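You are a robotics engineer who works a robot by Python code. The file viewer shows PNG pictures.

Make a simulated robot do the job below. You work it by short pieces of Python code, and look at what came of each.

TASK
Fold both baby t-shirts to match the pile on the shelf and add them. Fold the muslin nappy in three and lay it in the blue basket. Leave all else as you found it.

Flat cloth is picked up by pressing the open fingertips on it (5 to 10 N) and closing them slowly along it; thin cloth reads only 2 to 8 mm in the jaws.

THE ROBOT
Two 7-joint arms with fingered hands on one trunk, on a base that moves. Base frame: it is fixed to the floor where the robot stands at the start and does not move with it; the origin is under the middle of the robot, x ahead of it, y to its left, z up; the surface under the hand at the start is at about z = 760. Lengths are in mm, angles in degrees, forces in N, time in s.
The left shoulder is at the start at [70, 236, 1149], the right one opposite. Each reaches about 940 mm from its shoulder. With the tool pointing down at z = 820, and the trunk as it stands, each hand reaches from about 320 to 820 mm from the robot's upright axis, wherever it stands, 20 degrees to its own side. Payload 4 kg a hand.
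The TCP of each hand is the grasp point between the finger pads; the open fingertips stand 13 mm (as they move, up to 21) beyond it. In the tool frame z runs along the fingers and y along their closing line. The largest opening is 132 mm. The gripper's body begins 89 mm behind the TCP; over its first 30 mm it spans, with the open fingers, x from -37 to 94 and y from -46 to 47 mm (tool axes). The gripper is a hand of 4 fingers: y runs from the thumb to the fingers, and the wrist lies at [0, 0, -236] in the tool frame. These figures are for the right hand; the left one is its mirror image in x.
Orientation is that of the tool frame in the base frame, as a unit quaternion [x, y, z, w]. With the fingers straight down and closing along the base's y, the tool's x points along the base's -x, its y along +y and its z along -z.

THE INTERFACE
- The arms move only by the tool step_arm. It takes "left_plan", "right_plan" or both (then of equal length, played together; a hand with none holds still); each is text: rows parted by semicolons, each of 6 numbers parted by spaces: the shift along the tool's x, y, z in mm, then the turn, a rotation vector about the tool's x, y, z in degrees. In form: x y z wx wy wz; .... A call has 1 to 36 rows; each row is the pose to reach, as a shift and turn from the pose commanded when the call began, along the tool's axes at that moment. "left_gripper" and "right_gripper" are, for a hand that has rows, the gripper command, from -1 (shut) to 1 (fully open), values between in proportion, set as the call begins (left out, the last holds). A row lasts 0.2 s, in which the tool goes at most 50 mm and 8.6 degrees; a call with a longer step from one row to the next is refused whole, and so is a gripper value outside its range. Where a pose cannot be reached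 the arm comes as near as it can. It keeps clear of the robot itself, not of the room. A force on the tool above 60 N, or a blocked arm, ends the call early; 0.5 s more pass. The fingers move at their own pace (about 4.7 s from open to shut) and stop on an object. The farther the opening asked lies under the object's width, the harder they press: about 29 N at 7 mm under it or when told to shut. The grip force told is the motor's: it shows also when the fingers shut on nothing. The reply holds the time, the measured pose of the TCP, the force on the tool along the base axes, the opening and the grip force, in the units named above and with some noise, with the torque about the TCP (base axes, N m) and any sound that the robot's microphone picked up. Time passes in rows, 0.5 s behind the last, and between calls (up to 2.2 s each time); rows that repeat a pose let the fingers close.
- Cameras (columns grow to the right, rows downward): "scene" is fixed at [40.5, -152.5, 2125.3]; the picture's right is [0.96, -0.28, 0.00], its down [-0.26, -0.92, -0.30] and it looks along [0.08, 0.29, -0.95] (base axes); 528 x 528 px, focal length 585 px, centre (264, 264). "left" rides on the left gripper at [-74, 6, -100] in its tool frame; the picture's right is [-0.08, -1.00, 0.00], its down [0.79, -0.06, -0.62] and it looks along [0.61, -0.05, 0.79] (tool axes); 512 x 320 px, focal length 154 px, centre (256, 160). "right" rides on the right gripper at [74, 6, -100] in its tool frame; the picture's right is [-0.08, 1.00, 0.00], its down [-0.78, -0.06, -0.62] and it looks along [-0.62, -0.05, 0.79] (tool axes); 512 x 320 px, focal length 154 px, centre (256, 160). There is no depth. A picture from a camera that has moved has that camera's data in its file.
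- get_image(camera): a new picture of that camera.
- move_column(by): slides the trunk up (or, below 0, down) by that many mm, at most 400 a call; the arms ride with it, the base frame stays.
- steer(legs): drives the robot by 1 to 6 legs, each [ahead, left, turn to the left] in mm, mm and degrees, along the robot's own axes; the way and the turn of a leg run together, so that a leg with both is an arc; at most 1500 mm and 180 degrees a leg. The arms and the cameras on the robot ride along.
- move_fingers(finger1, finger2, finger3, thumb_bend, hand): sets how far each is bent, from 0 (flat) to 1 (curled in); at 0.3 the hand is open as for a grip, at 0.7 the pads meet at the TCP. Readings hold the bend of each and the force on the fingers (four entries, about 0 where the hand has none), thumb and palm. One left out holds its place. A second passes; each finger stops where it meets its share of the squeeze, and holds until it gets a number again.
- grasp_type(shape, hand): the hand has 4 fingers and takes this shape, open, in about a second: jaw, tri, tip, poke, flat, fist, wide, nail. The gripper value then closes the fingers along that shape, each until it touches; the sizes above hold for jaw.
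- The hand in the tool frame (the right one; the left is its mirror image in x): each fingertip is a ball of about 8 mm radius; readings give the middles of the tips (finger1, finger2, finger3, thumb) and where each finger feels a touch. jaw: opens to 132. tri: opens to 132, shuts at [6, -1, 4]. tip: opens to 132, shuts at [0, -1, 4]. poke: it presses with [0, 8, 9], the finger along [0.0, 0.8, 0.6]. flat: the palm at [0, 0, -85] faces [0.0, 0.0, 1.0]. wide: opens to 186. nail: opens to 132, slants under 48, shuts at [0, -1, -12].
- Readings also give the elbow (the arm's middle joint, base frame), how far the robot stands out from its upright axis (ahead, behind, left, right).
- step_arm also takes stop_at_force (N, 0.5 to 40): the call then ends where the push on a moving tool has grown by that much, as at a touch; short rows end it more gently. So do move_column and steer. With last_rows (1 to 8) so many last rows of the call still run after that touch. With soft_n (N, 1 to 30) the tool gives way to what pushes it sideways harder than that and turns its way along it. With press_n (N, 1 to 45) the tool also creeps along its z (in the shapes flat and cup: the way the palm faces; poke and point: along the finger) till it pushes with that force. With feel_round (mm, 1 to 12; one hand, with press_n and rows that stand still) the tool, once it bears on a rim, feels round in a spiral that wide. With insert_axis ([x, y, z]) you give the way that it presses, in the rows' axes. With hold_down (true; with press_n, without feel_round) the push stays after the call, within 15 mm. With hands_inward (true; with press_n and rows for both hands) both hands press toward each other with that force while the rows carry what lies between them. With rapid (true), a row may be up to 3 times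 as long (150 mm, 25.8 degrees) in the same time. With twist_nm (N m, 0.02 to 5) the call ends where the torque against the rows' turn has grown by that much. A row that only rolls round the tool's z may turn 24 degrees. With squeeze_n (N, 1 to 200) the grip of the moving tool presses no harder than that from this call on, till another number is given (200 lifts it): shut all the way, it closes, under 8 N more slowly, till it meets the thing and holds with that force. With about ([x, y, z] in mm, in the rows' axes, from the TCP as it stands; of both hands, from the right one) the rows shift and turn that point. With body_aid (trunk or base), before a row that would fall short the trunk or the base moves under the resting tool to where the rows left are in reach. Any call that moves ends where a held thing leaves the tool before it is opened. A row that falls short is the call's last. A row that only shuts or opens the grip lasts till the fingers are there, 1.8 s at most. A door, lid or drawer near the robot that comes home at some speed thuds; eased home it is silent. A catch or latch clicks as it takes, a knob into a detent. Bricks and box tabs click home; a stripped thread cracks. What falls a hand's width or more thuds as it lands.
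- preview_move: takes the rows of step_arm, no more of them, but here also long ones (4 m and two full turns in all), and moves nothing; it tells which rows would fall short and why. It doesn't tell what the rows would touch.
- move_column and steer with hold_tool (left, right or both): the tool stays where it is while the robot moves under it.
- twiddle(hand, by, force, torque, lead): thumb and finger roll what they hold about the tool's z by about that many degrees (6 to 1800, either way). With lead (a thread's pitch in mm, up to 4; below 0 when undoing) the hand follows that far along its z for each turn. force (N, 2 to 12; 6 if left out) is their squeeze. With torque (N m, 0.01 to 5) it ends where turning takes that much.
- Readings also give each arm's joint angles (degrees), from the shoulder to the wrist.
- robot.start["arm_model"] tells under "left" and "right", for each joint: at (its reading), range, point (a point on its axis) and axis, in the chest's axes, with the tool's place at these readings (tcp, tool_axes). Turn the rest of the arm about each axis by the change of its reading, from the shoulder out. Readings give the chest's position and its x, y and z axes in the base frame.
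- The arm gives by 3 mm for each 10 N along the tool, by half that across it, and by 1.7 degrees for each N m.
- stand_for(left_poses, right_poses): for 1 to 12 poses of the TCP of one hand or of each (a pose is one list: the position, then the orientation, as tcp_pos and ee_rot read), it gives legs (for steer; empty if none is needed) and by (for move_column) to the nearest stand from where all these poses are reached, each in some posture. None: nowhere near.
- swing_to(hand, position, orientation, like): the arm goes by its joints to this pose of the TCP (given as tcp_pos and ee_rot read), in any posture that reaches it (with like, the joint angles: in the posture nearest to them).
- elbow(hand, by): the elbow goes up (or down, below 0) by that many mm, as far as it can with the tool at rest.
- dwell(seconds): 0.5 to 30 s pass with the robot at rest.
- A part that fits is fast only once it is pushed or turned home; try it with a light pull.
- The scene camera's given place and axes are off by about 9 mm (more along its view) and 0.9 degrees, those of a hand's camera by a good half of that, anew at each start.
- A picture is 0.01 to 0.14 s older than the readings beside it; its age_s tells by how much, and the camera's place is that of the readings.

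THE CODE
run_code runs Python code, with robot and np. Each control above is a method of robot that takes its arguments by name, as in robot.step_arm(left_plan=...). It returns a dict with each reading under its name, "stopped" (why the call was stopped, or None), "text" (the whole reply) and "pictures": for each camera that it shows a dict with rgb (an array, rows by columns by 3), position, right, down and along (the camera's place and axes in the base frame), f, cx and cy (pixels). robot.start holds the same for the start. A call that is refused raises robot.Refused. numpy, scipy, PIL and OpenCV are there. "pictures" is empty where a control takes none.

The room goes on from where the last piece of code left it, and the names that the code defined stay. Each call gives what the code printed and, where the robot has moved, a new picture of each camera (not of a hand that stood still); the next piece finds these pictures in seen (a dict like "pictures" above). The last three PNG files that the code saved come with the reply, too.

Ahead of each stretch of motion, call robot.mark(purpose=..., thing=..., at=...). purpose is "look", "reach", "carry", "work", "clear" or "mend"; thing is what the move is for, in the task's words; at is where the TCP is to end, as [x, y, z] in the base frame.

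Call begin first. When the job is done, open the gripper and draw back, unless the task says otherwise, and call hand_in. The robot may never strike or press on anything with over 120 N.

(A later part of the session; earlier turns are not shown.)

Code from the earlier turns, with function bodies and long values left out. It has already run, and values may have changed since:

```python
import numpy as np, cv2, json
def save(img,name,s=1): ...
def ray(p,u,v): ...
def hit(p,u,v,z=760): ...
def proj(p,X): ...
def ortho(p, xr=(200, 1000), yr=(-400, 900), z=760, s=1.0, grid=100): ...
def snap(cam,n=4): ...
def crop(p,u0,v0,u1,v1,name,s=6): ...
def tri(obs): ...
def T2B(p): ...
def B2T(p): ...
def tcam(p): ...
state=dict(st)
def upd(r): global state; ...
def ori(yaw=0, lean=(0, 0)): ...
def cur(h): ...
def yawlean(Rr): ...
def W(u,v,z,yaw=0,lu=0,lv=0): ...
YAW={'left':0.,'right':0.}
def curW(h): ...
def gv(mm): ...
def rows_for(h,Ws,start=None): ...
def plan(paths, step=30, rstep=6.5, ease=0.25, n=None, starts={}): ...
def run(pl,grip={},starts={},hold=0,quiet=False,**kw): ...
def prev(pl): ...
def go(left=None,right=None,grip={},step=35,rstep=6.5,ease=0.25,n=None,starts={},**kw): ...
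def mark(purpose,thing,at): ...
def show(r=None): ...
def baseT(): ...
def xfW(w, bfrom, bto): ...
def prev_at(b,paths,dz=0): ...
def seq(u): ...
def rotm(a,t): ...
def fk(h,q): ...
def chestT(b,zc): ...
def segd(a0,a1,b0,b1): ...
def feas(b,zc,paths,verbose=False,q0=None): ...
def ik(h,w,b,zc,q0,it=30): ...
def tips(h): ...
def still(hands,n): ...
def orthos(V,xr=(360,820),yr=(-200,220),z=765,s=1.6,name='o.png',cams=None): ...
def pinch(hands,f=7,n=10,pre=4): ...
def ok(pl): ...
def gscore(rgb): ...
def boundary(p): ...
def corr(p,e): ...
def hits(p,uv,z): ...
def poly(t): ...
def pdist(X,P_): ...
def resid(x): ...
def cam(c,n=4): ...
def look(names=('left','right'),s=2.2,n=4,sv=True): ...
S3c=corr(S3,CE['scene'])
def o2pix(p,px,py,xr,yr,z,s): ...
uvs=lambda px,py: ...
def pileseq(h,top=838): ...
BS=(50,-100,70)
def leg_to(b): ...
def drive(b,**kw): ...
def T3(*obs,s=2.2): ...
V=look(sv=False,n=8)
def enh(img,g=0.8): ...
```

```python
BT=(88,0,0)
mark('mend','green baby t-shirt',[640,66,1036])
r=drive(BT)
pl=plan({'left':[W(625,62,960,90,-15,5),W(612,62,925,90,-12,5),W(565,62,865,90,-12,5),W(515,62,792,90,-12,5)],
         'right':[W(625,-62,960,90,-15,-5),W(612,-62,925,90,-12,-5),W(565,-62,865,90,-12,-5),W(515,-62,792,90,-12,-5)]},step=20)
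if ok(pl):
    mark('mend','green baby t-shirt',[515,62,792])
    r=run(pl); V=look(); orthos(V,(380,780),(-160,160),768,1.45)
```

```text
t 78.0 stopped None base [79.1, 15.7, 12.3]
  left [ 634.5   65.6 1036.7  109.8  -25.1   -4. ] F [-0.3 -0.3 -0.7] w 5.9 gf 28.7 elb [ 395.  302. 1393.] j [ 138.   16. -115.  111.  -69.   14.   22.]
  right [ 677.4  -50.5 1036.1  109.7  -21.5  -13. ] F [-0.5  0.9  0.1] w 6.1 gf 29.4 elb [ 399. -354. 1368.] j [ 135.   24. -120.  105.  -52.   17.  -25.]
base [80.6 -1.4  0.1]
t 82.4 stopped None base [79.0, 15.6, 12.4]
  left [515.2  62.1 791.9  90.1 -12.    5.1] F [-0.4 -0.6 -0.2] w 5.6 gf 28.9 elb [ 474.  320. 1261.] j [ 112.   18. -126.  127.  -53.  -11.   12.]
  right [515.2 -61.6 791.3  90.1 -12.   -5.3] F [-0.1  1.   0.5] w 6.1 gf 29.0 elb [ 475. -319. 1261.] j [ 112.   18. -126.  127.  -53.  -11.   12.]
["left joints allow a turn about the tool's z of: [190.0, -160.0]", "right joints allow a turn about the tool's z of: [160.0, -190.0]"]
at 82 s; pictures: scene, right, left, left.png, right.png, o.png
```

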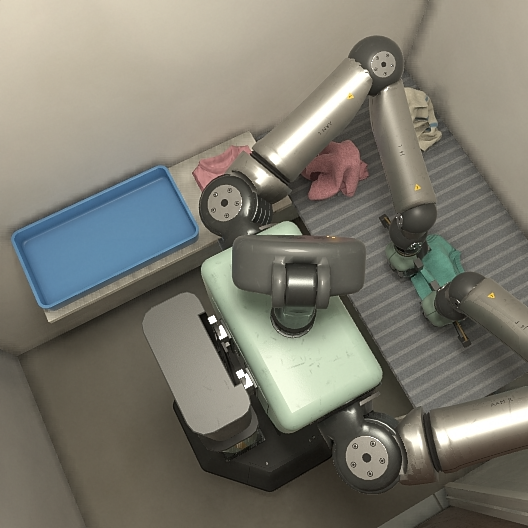

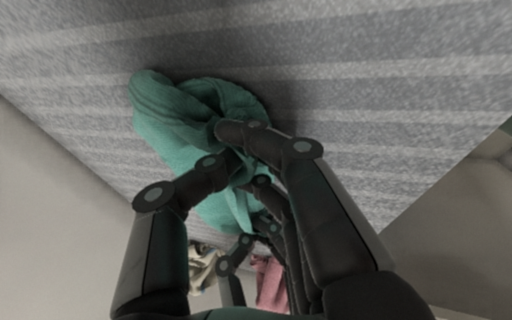

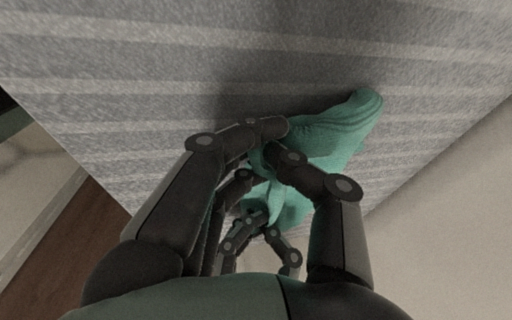

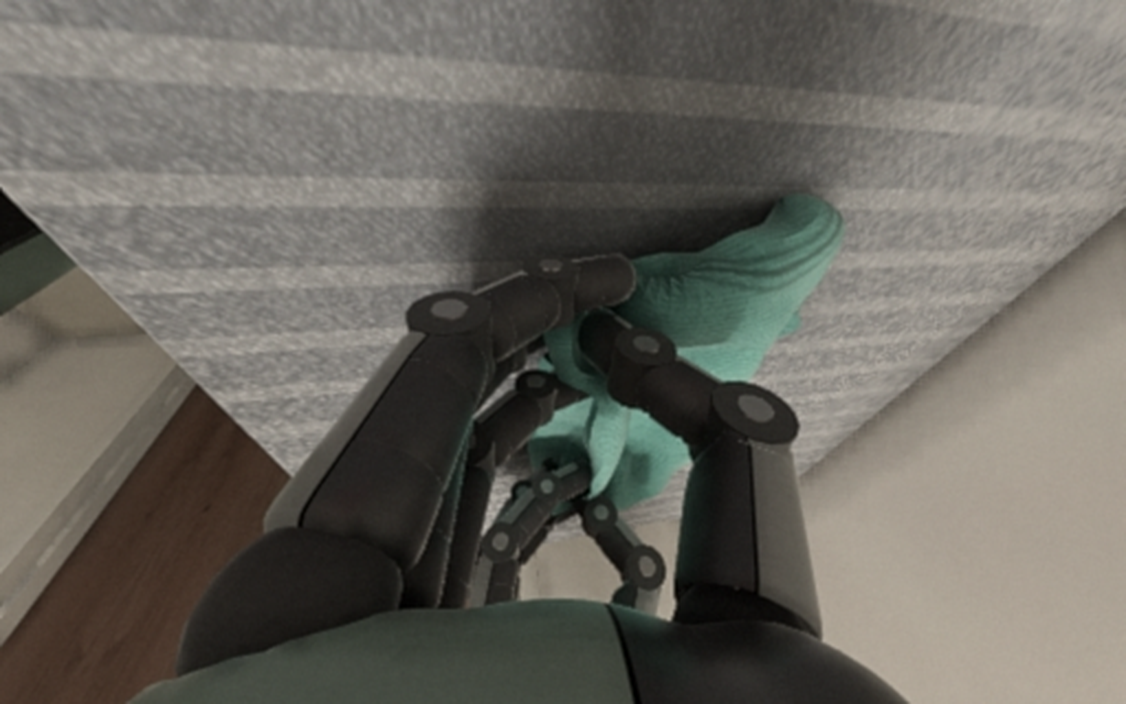

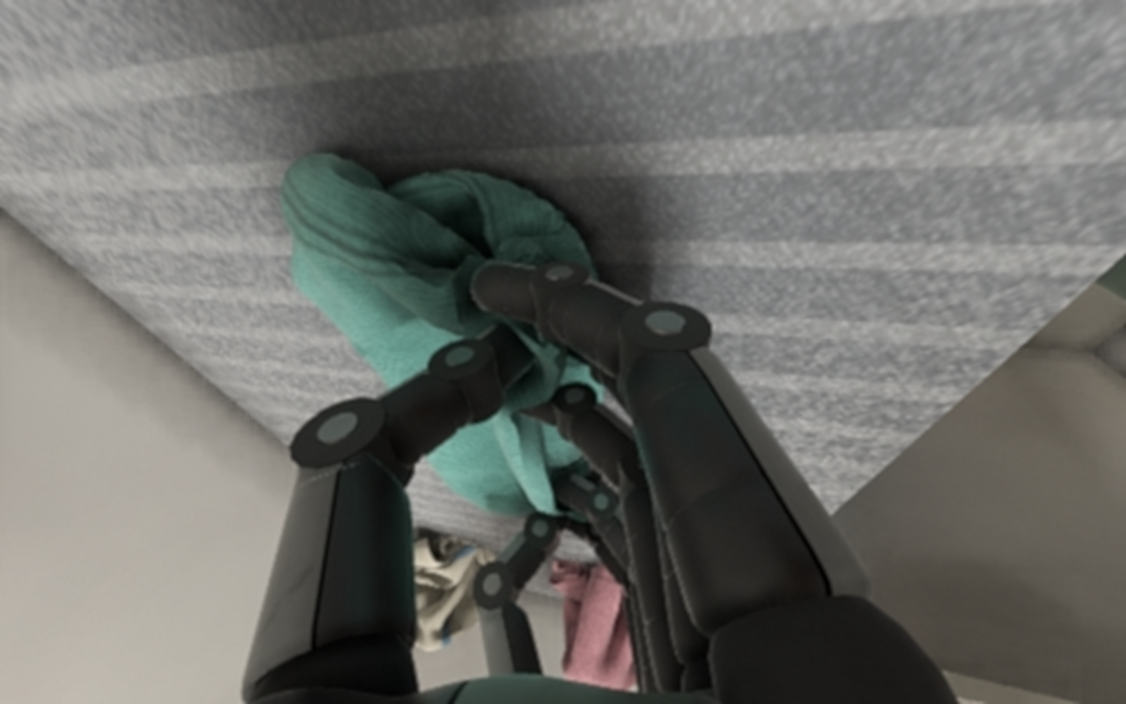

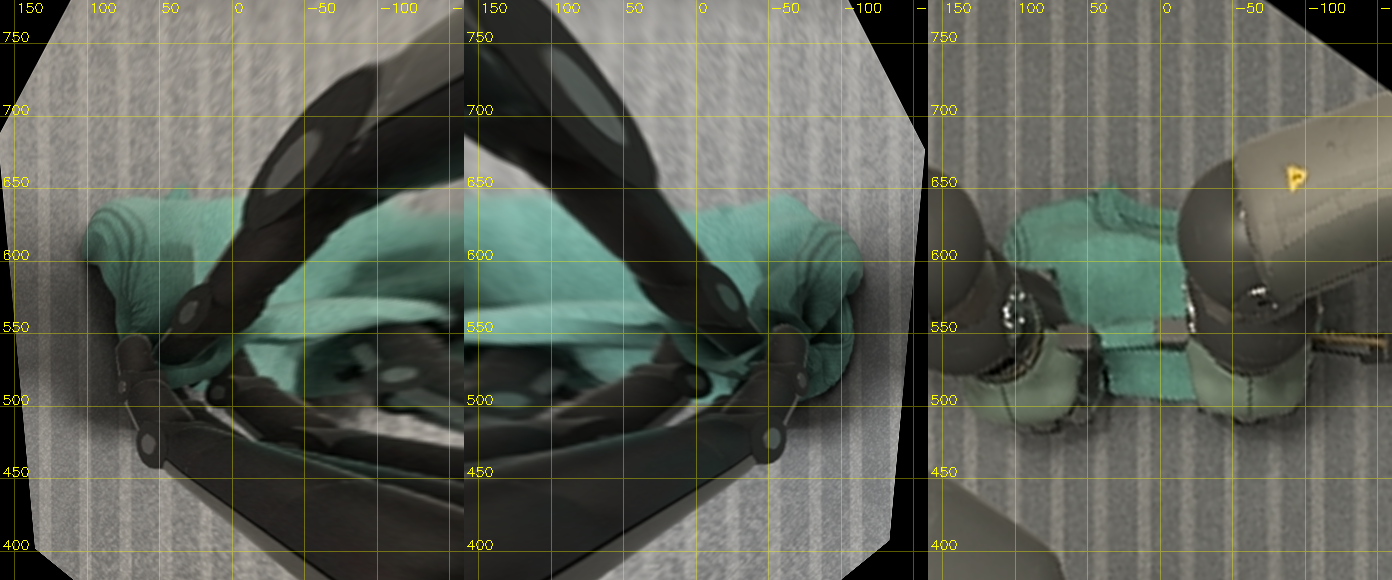

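```python
mark('mend','green baby t-shirt',[468,62,790])
go([W(468,62,790,90,-12,5)],[W(468,-62,790,90,-12,-5)],step=16,quiet=True)
a,b=curW('left'),curW('right')
pl=plan({'left':[W(464,64,815,90,-11,5),W(490,85,860,90,-6,6),W(590,105,860,90,0,8)],'right':[W(464,-64,815,90,-11,-5),W(490,-85,860,90,-6,-6),W(590,-105,860,90,0,-8)]},step=22)
pl={'left':np.vstack([[a]*3,pl['left']]),'right':np.vstack([[b]*3,pl['right']])}
if ok(pl):
    mark('mend','green baby t-shirt',[590,105,860])
    r=run(pl,grip={'left':44,'right':44}); V=look(); orthos(V,(380,780),(-160,160),772,1.45)
```

```text
t 88.0 stopped None base [79.0, 15.6, 12.4]
  left [589.8 104.8 859.4  89.8   0.1   8.1] F [-0.8 -0.1  0.1] w 44.2 gf 0.0 elb [ 444.  373. 1287.] j [ 119.   28. -125.  110.  -54.   18.   -9.]
  right [ 589.2 -105.5  859.6   89.9   -0.2   -8. ] F [-0.6  0.2 -0.1] w 44.5 gf 0.1 elb [ 444. -374. 1287.] j [ 119.   28. -125.  110.  -54.   18.   -9.]
["left joints allow a turn about the tool's z of: [170.0, -190.0]", "right joints allow a turn about the tool's z of: [190.0, -170.0]"]
at 88 s; pictures: scene, right, left, left.png, right.png, o.png
```

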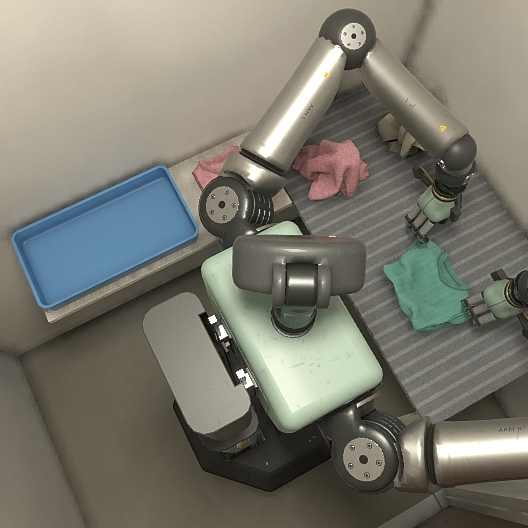

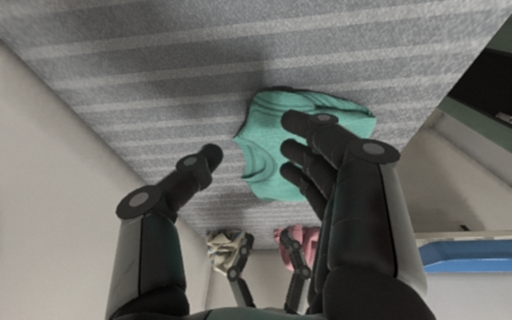

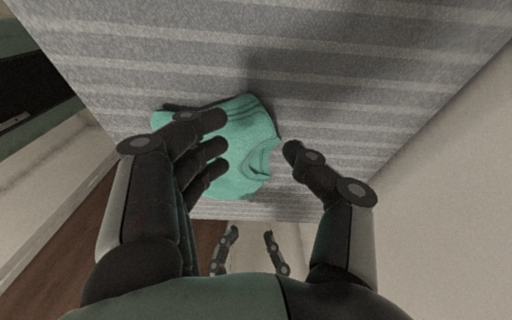

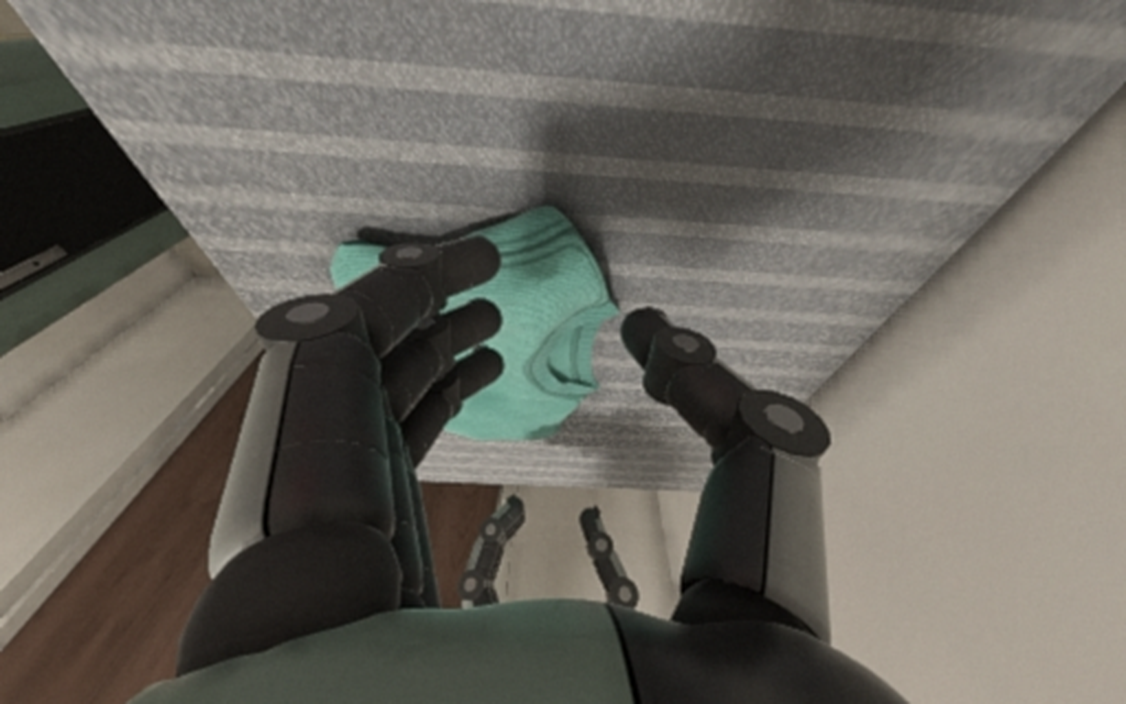

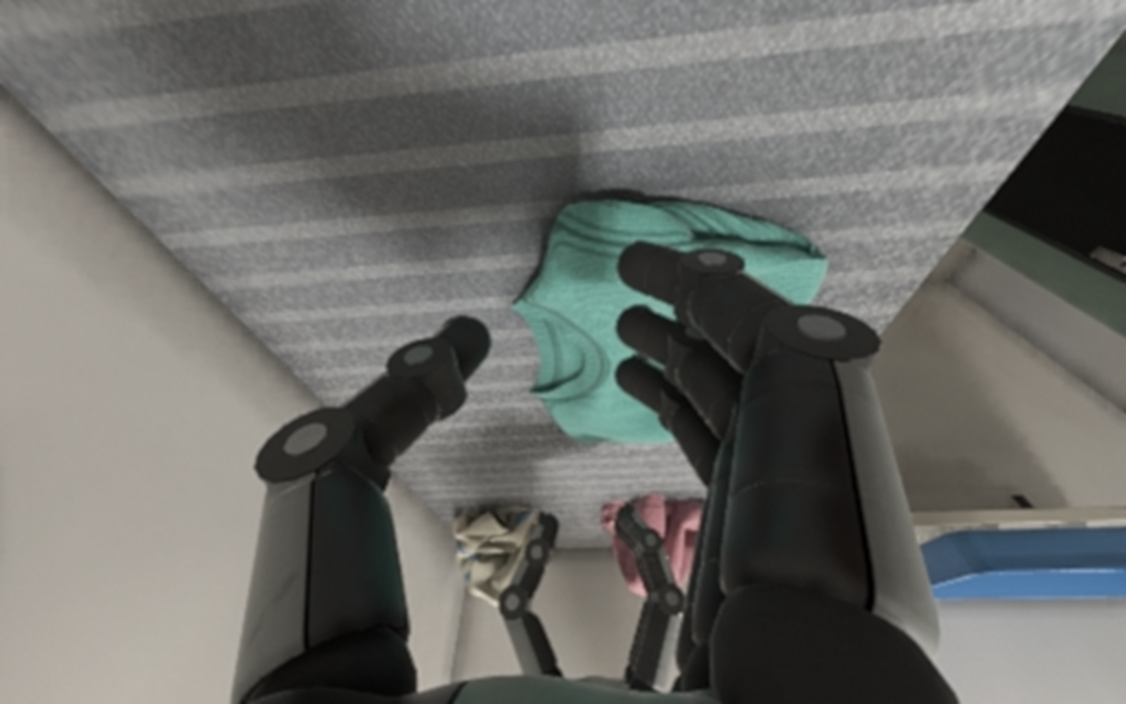

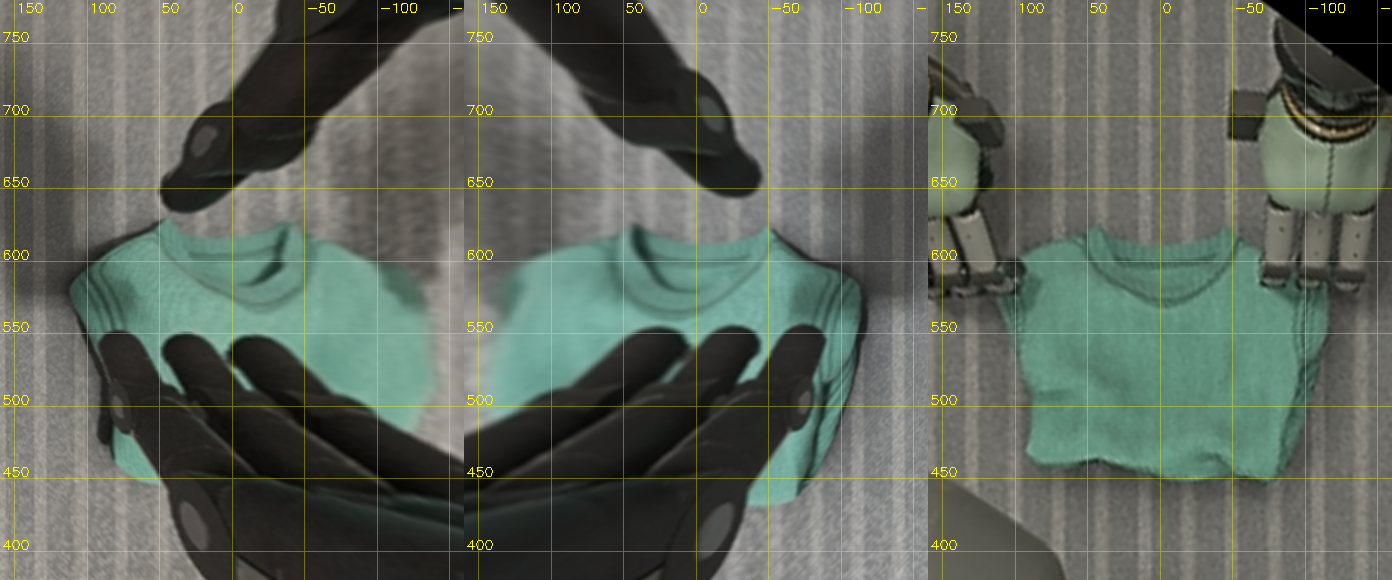

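```python
V=look(sv=False,n=8)
def sc(u,v,z): return proj(V['scene'],np.array([u,v,z]))[0]
print('Ltip',tri([(V['left'],618/2.2,312/2.2),(V['right'],532/2.2,392/2.2)]))
print('Rtip',tri([(V['left'],598/2.2,388/2.2),(V['right'],513/2.2,305/2.2)]))
print('front neck',tri([(V['left'],528/2.2,362/2.2),(V['right'],604/2.2,362/2.2)]))
save(enh(V['left']['rgb'][80:215,140:310]),'c1.png',7)
save(enh(V['right']['rgb'][75:210,215:385]),'c2.png',7)
save(ortho(V['scene'],(420,660),(-150,150),775,4,50),'c3.png')
```

```text
Ltip (array([626.3,  44.4, 771.4]), [1.8, 1.8])
Rtip (array([625.9, -46.4, 766.2]), [2.1, 2.1])
front neck (array([566.5,  -1.1, 781.1]), [1.9, 1.9])
at 88 s; pictures: c1.png, c2.png, c3.png
```

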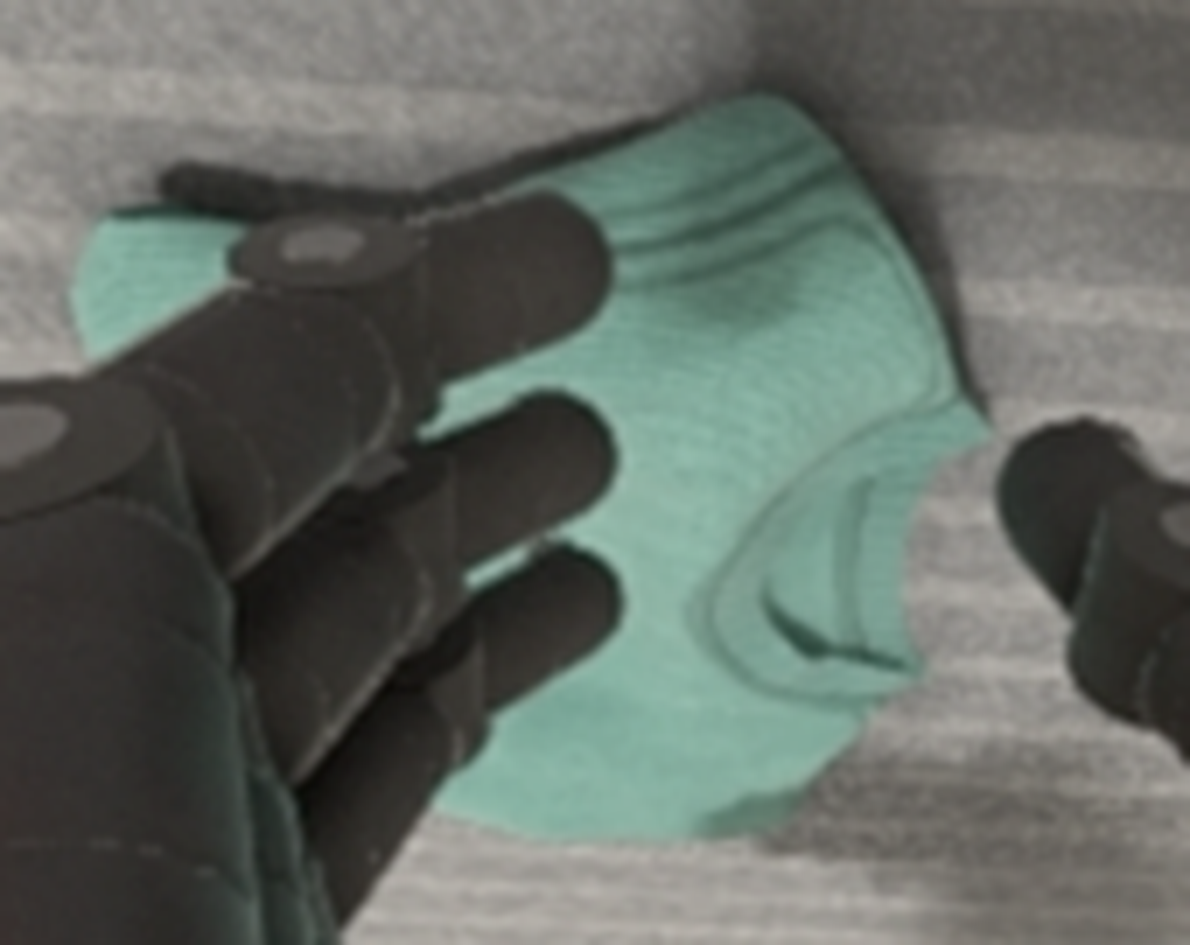

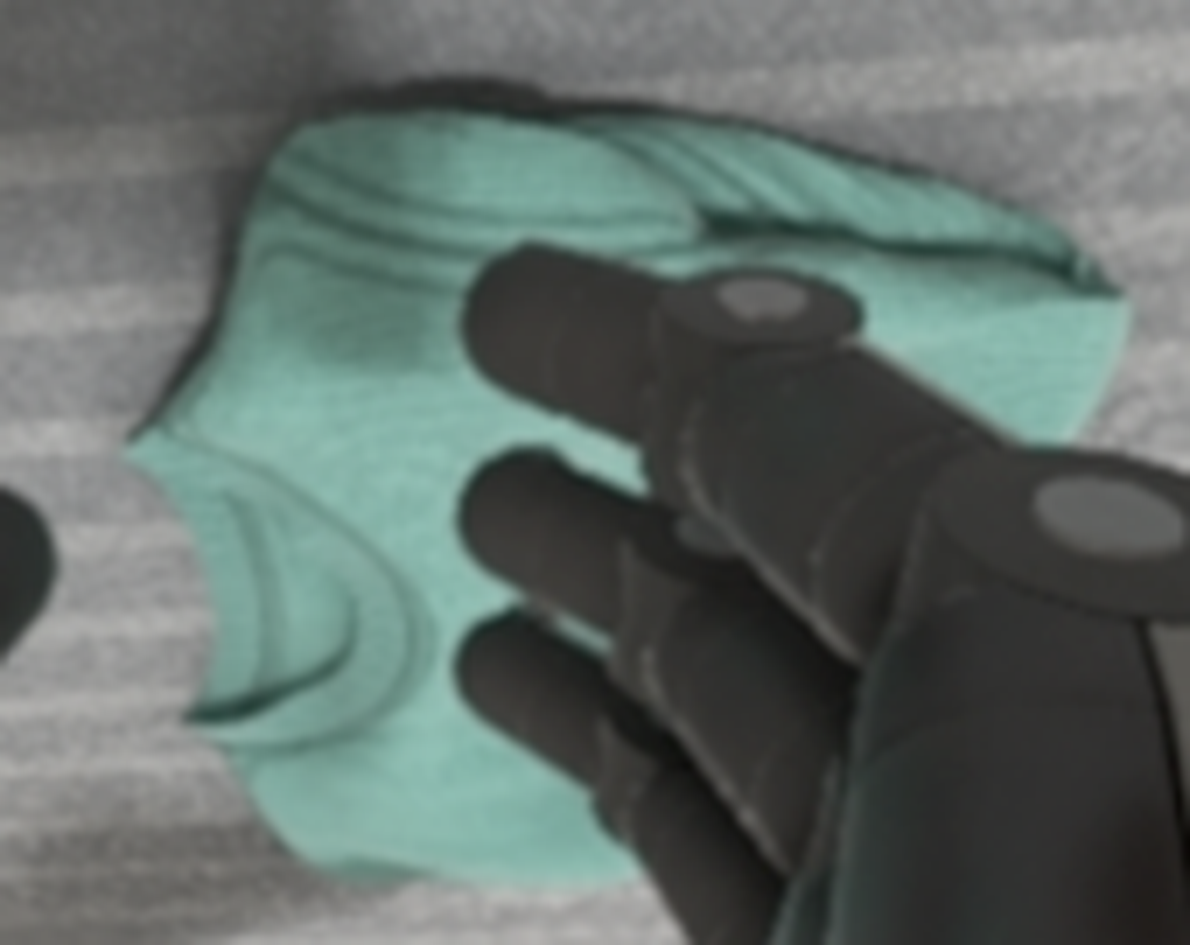

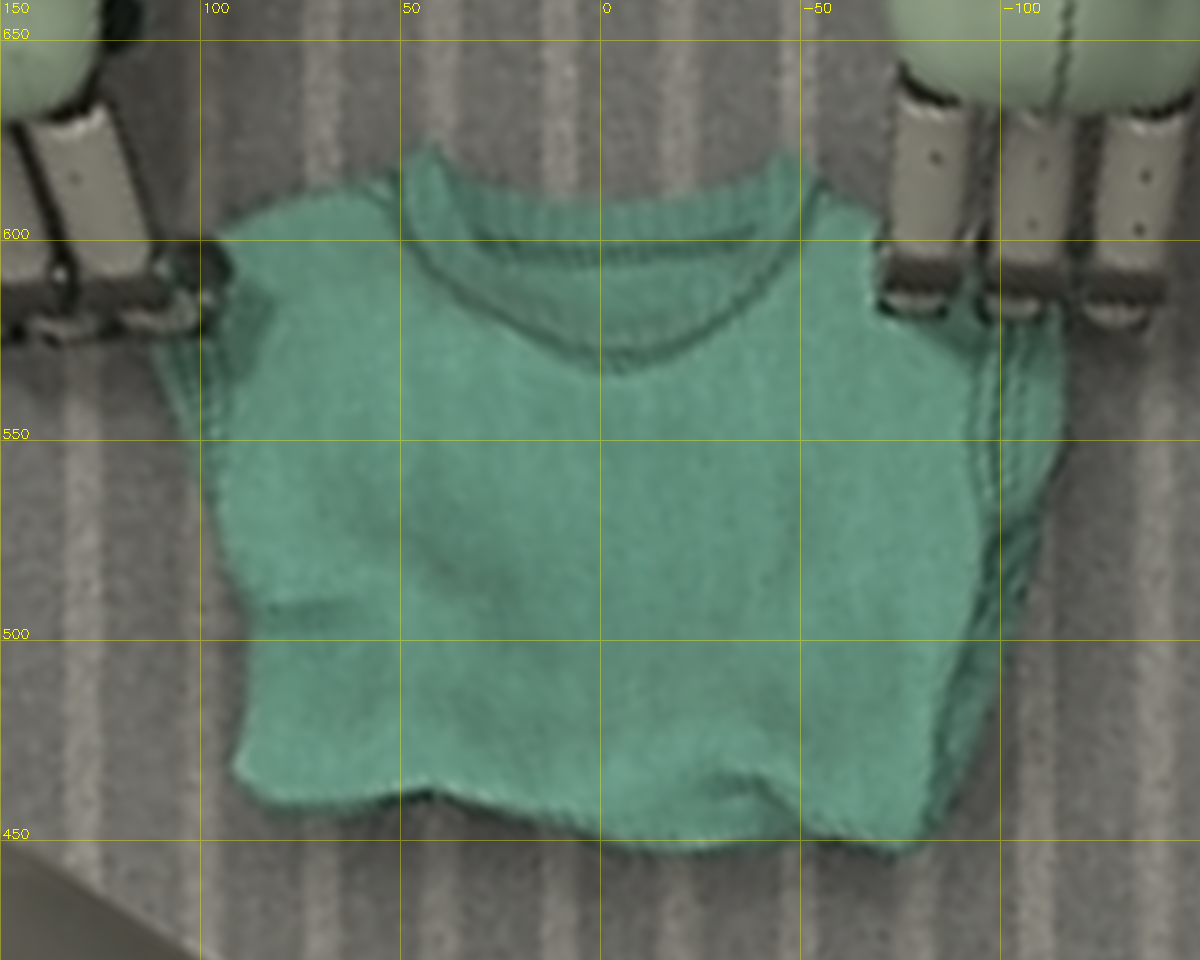

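```python
pl=plan({'left':[W(596,82,810,98,1,2),W(596,78,783,102,2,0)],'right':[W(591,-82,810,82,1,-2),W(591,-78,783,78,2,0)]},step=18)
if ok(pl):
    mark('mend','green baby t-shirt',[596,78,777])
    run(pl,grip={'left':31,'right':31},quiet=True)
    r=pinch(['left','right'],f=6,n=8,pre=5)
    V=look()
```

```text
touch [('left', array([596.3,  77.8, 782. ]), 5.2), ('right', array([590.6, -77.9, 778.8]), 3.7)]
t 95.3 stopped None base [79.0, 15.6, 12.4]
  left [596.9  78.3 781.  102.2   1.5  -0.2] F [1.7 0.2 4.8] w 0.0 gf 29.1 elb [ 485.  295. 1241.] j [ 109.   14. -127.   99.  -56.   15.    5.]
  right [592.2 -77.5 777.8  77.6   1.9  -0.3] F [ 1.7 -0.7  6.4] w 0.0 gf 29.0 elb [ 487. -299. 1239.] j [ 108.   14. -127.  100.  -56.   14.    5.]
["left joints allow a turn about the tool's z of: [180.0, -170.0]", "right joints allow a turn about the tool's z of: [170.0, -180.0]"]
at 95 s; pictures: scene, right, left, left.png, right.png
```

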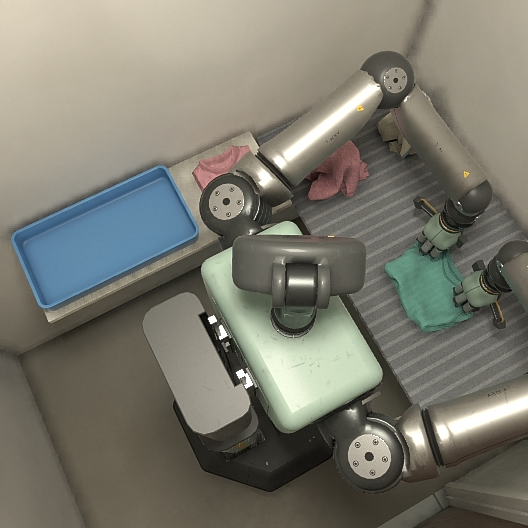

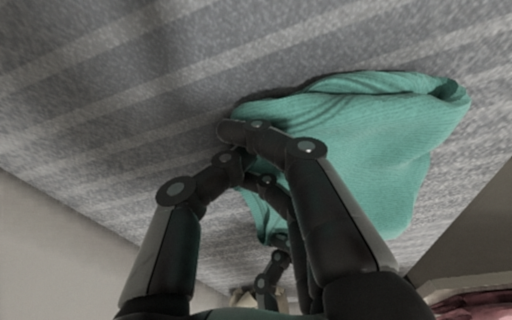

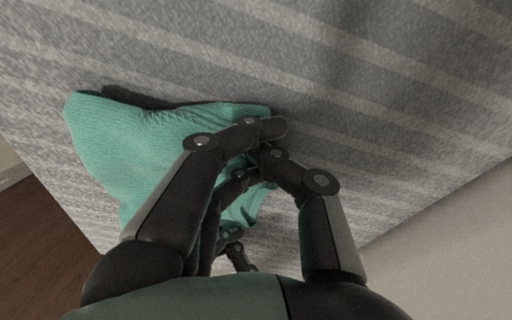

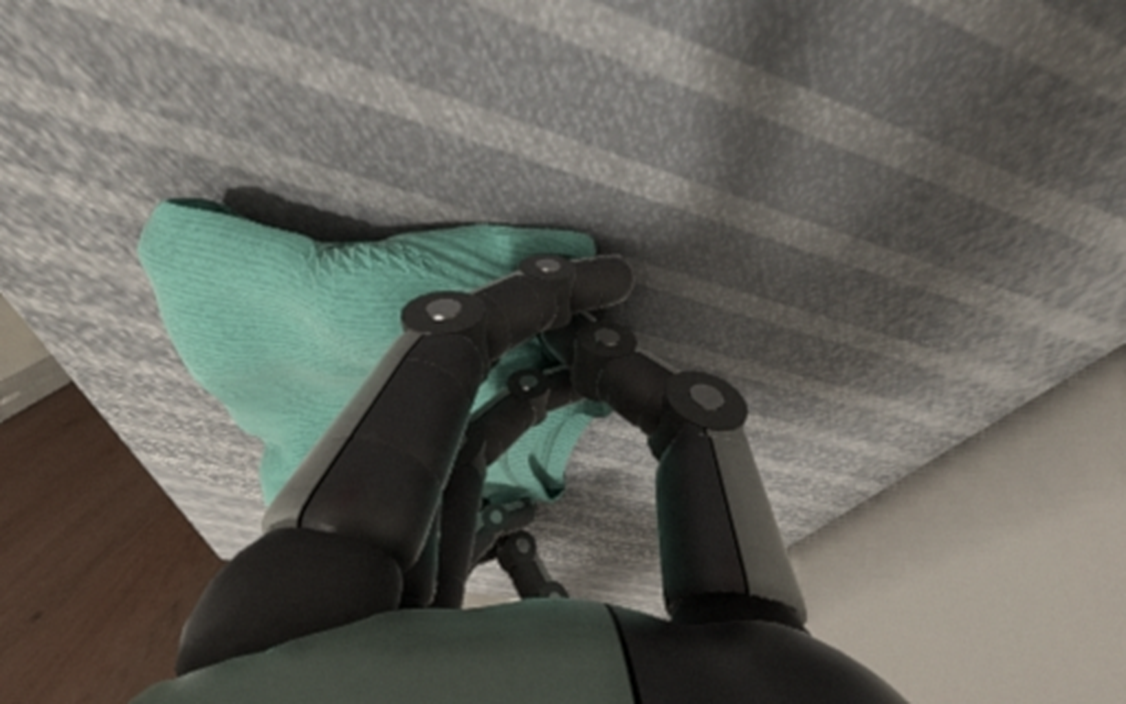

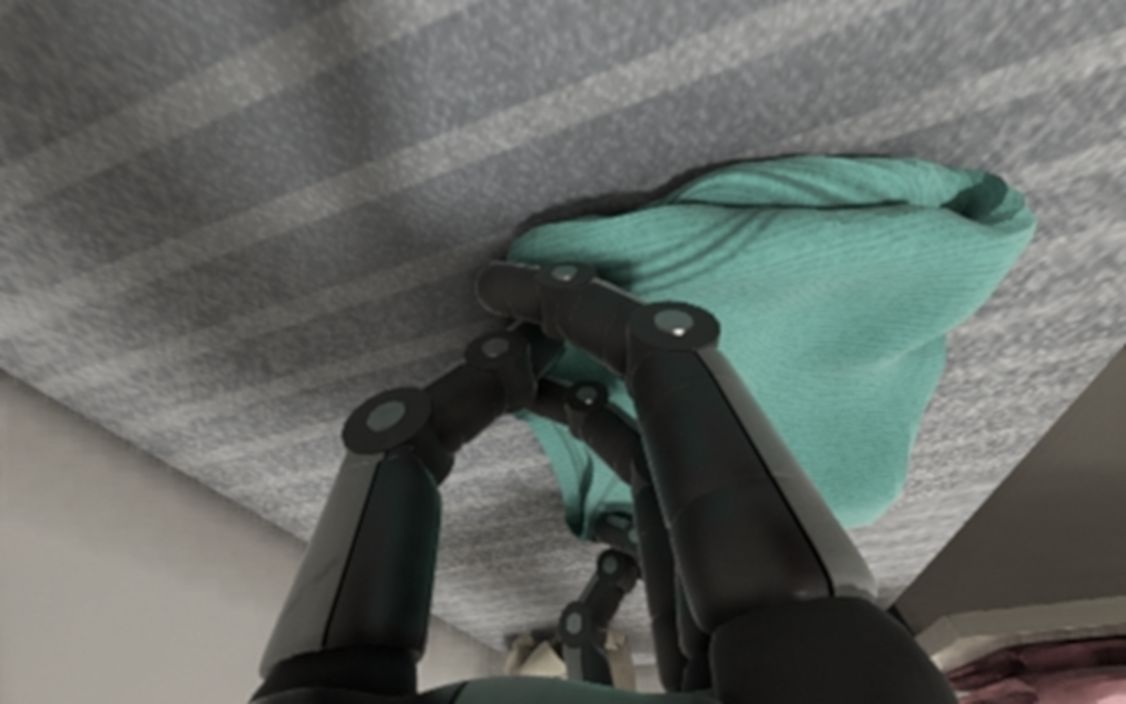

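```python
for h in ('left','right'): print(h,state[h+'_fingertips'],state[h+'_bend'],state[h+'_finger forces'])
print(state['text'])
V=look(sv=False,n=8)
save(enh(V['left']['rgb'][90:260,190:340],0.6),'c1.png',7)
save(enh(V['right']['rgb'][90:260,170:320],0.6),'c2.png',7)
```

```text
left [[-22.0, -13.0, -2.0], [-0.2, 14.0, 6.5], [23.0, -8.1, -0.9], [-0.1, -1.7, 2.2]] [0.79, 0.66, 0.77, 0.7] [0.0, 0.0, 0.0, 0.0, 0.0, 0.0]
right [[22.4, -13.3, -2.2], [0.2, 11.9, 6.7], [-23.0, -9.4, -2.1], [-0.1, -4.9, 2.9]] [0.79, 0.67, 0.78, 0.7] [0.0, 0.0, 0.0, 0.0, 0.1, 0.1]
clock: 95.3
left_tcp_pos: [566.9, 202.7, 781.0]
left_ee_rot: [0.841, -0.542, -0.011, 0.008]
left_force: [1.6, 0.6, 4.8]
left_mean force: [1.76, 0.9, 5.85]
left_moment: [-0.01, -0.05, -0.02]
left_grip_width: 0.0
left_grip_force: 29.1
left_shape: jaw
left_bend: [0.79, 0.66, 0.77, 0.7]
left_finger forces: [0.0, 0.0, 0.0, 0.0, 0.0, 0.0]
left_fingertips: [[-22.0, -13.0, -2.0], [-0.2, 14.0, 6.5], [23.0, -8.1, -0.9], [-0.1, -1.7, 2.2]]
left_joint angles: [108.8, 14.1, -126.8, 98.7, -56.3, 14.8, 4.8]
left_elbow: [412.0, 391.1, 1240.9]
right_tcp_pos: [595.2, 49.4, 777.8]
right_ee_rot: [-0.706, 0.708, 0.011, -0.013]
right_force: [1.8, -0.3, 6.4]
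right_mean force: [1.34, -0.3, 5.71]
right_moment: [-0.03, -0.02, 0.01]
right_grip_width: 0.0
right_grip_force: 29.0
right_shape: jaw
right_bend: [0.79, 0.67, 0.78, 0.7]
right_finger forces: [0.0, 0.0, 0.0, 0.0, 0.1, 0.1]
right_fingertips: [[22.4, -13.3, -2.2], [0.2, 11.9, 6.7], [-23.0, -9.4, -2.1], [-0.1, -4.9, 2.9]]
right_joint angles: [108.4, 14.5, -126.7, 99.5, -55.9, 14.4, 5.3]
right_elbow: [538.9, -188.9, 1239.0]
left joints allow a turn about the tool's z of: [180.0, -170.0]
right joints allow a turn about the tool's z of: [170.0, -180.0]
trunk travel left (down, up): [-628.0, 312.0]
robot x, y, heading: [79.0, 15.6, 12.4]
stands out: [560.0, 290.0, 370.0, 370.0]
chest position: [87.7, 18.4, 1148.8]
chest axes: [[0.9772, 0.2123, -0.0037], [-0.2123, 0.9772, 0.0], [0.0036, 0.0008, 1.0]]
at 95 s; pictures: c1.png, c2.png
```

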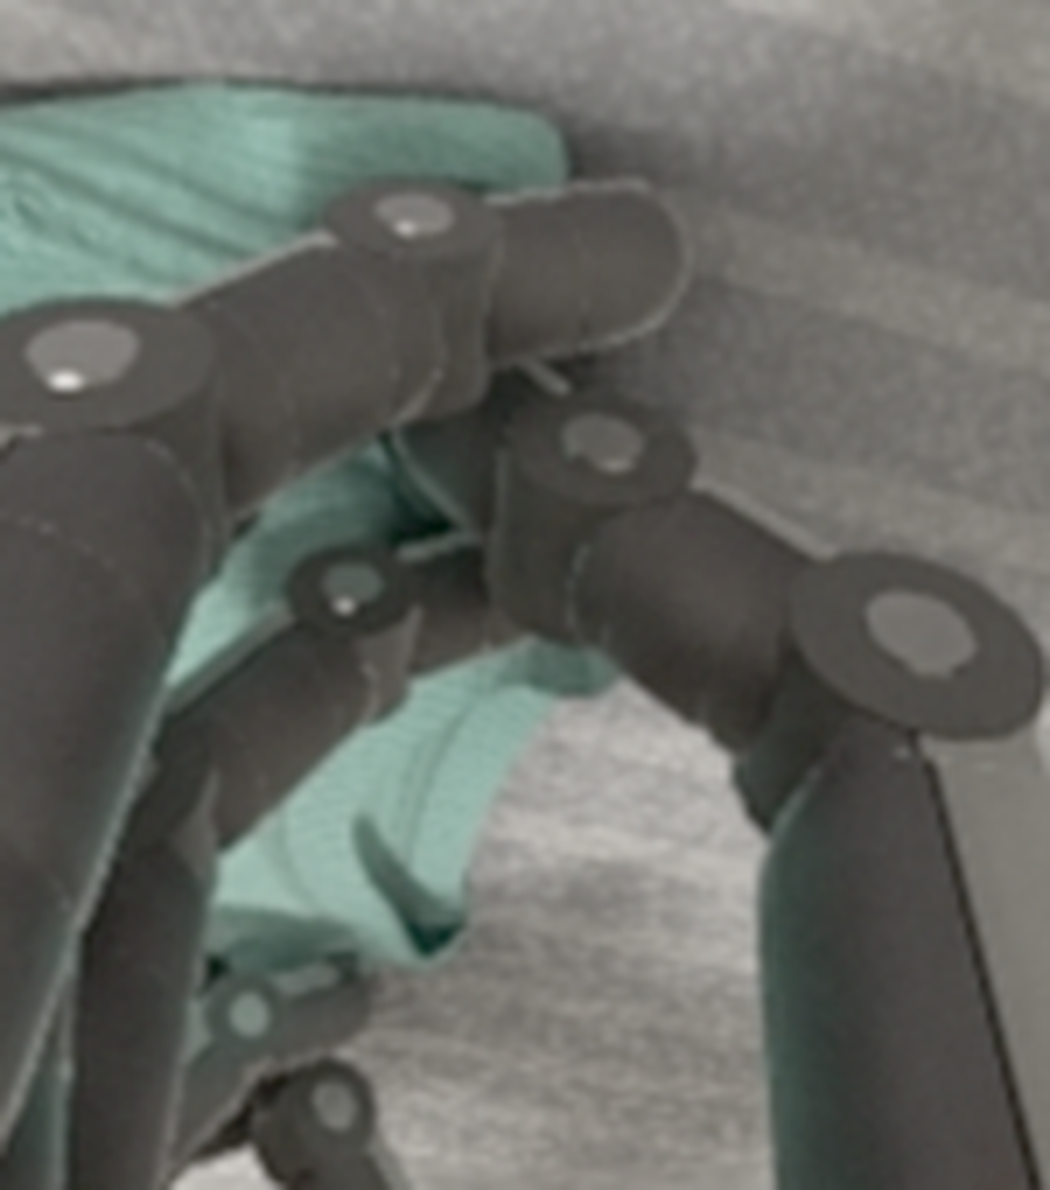

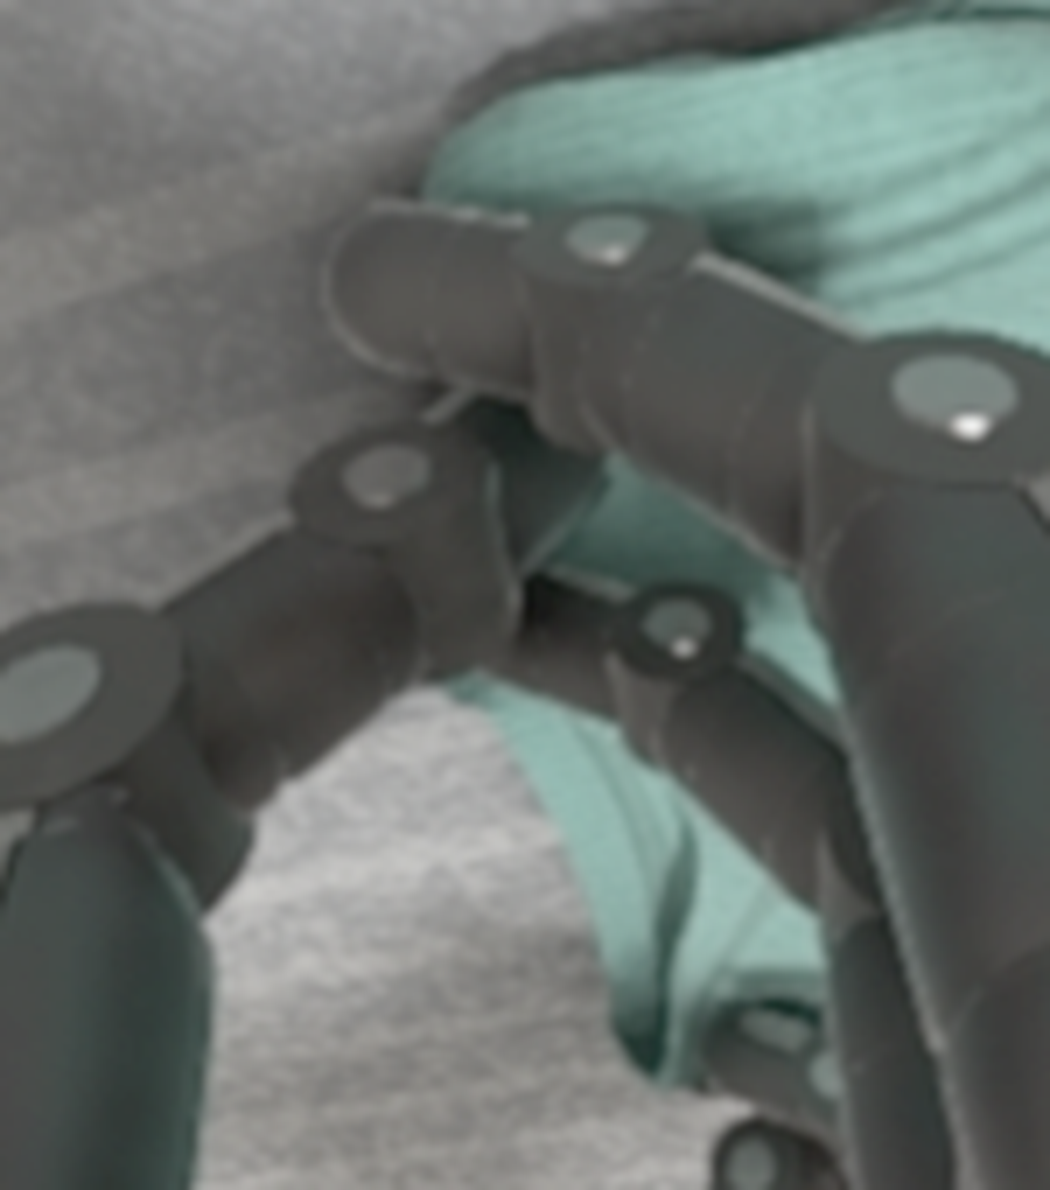

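```python
mark('mend','green baby t-shirt',[598,95,830])
a,b=curW('left'),curW('right')
pl=plan({'left':[W(598,80,800,100,1,0),W(600,100,835,60,0,3)],'right':[W(593,-80,800,80,1,0),W(595,-100,835,120,0,-3)]},step=20,rstep=7)
pl={'left':np.vstack([[a]*2,pl['left']]),'right':np.vstack([[b]*2,pl['right']])}
run(pl,grip={'left':50,'right':50},quiet=True)
upd(robot.grasp_type(shape='tip',hand='left')); r=upd(robot.grasp_type(shape='tip',hand='right')); show()
for h in ('left','right'): print(h,state[h+'_fingertips'],state[h+'_bend'])
V=look(); orthos(V,(420,680),(-160,160),770,1.45)
```

```text
t 102.3 stopped None base [79.0, 15.6, 12.4]
  left [599.6  99.5 832.4  60.    0.3   2.9] F [-0.2 -0.2 -0.2] w 132.0 gf 0.0 elb [ 462.  333. 1281.] j [ 117.   20. -128.  105.  -54.   18.  -38.]
  right [ 594.1 -100.6  832.8  120.1    0.    -2.7] F [-0.1  0.1  0.2] w 132.0 gf 0.0 elb [ 461. -336. 1282.] j [ 117.   21. -127.  106.  -54.   17.  -37.]
left [[-23.2, 103.1, -11.6], [-0.2, 74.4, 5.3], [23.2, 100.6, -11.6], [0.0, -76.0, 3.8]] [0.0, 0.3, 0.02, 0.3]
right [[22.7, 95.6, -7.2], [1.2, 73.7, 6.0], [-23.1, 101.1, -10.7], [-0.5, -72.9, 5.3]] [0.09, 0.3, 0.03, 0.31]
at 102 s; pictures: scene, right, left, left.png, right.png, o.png
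```

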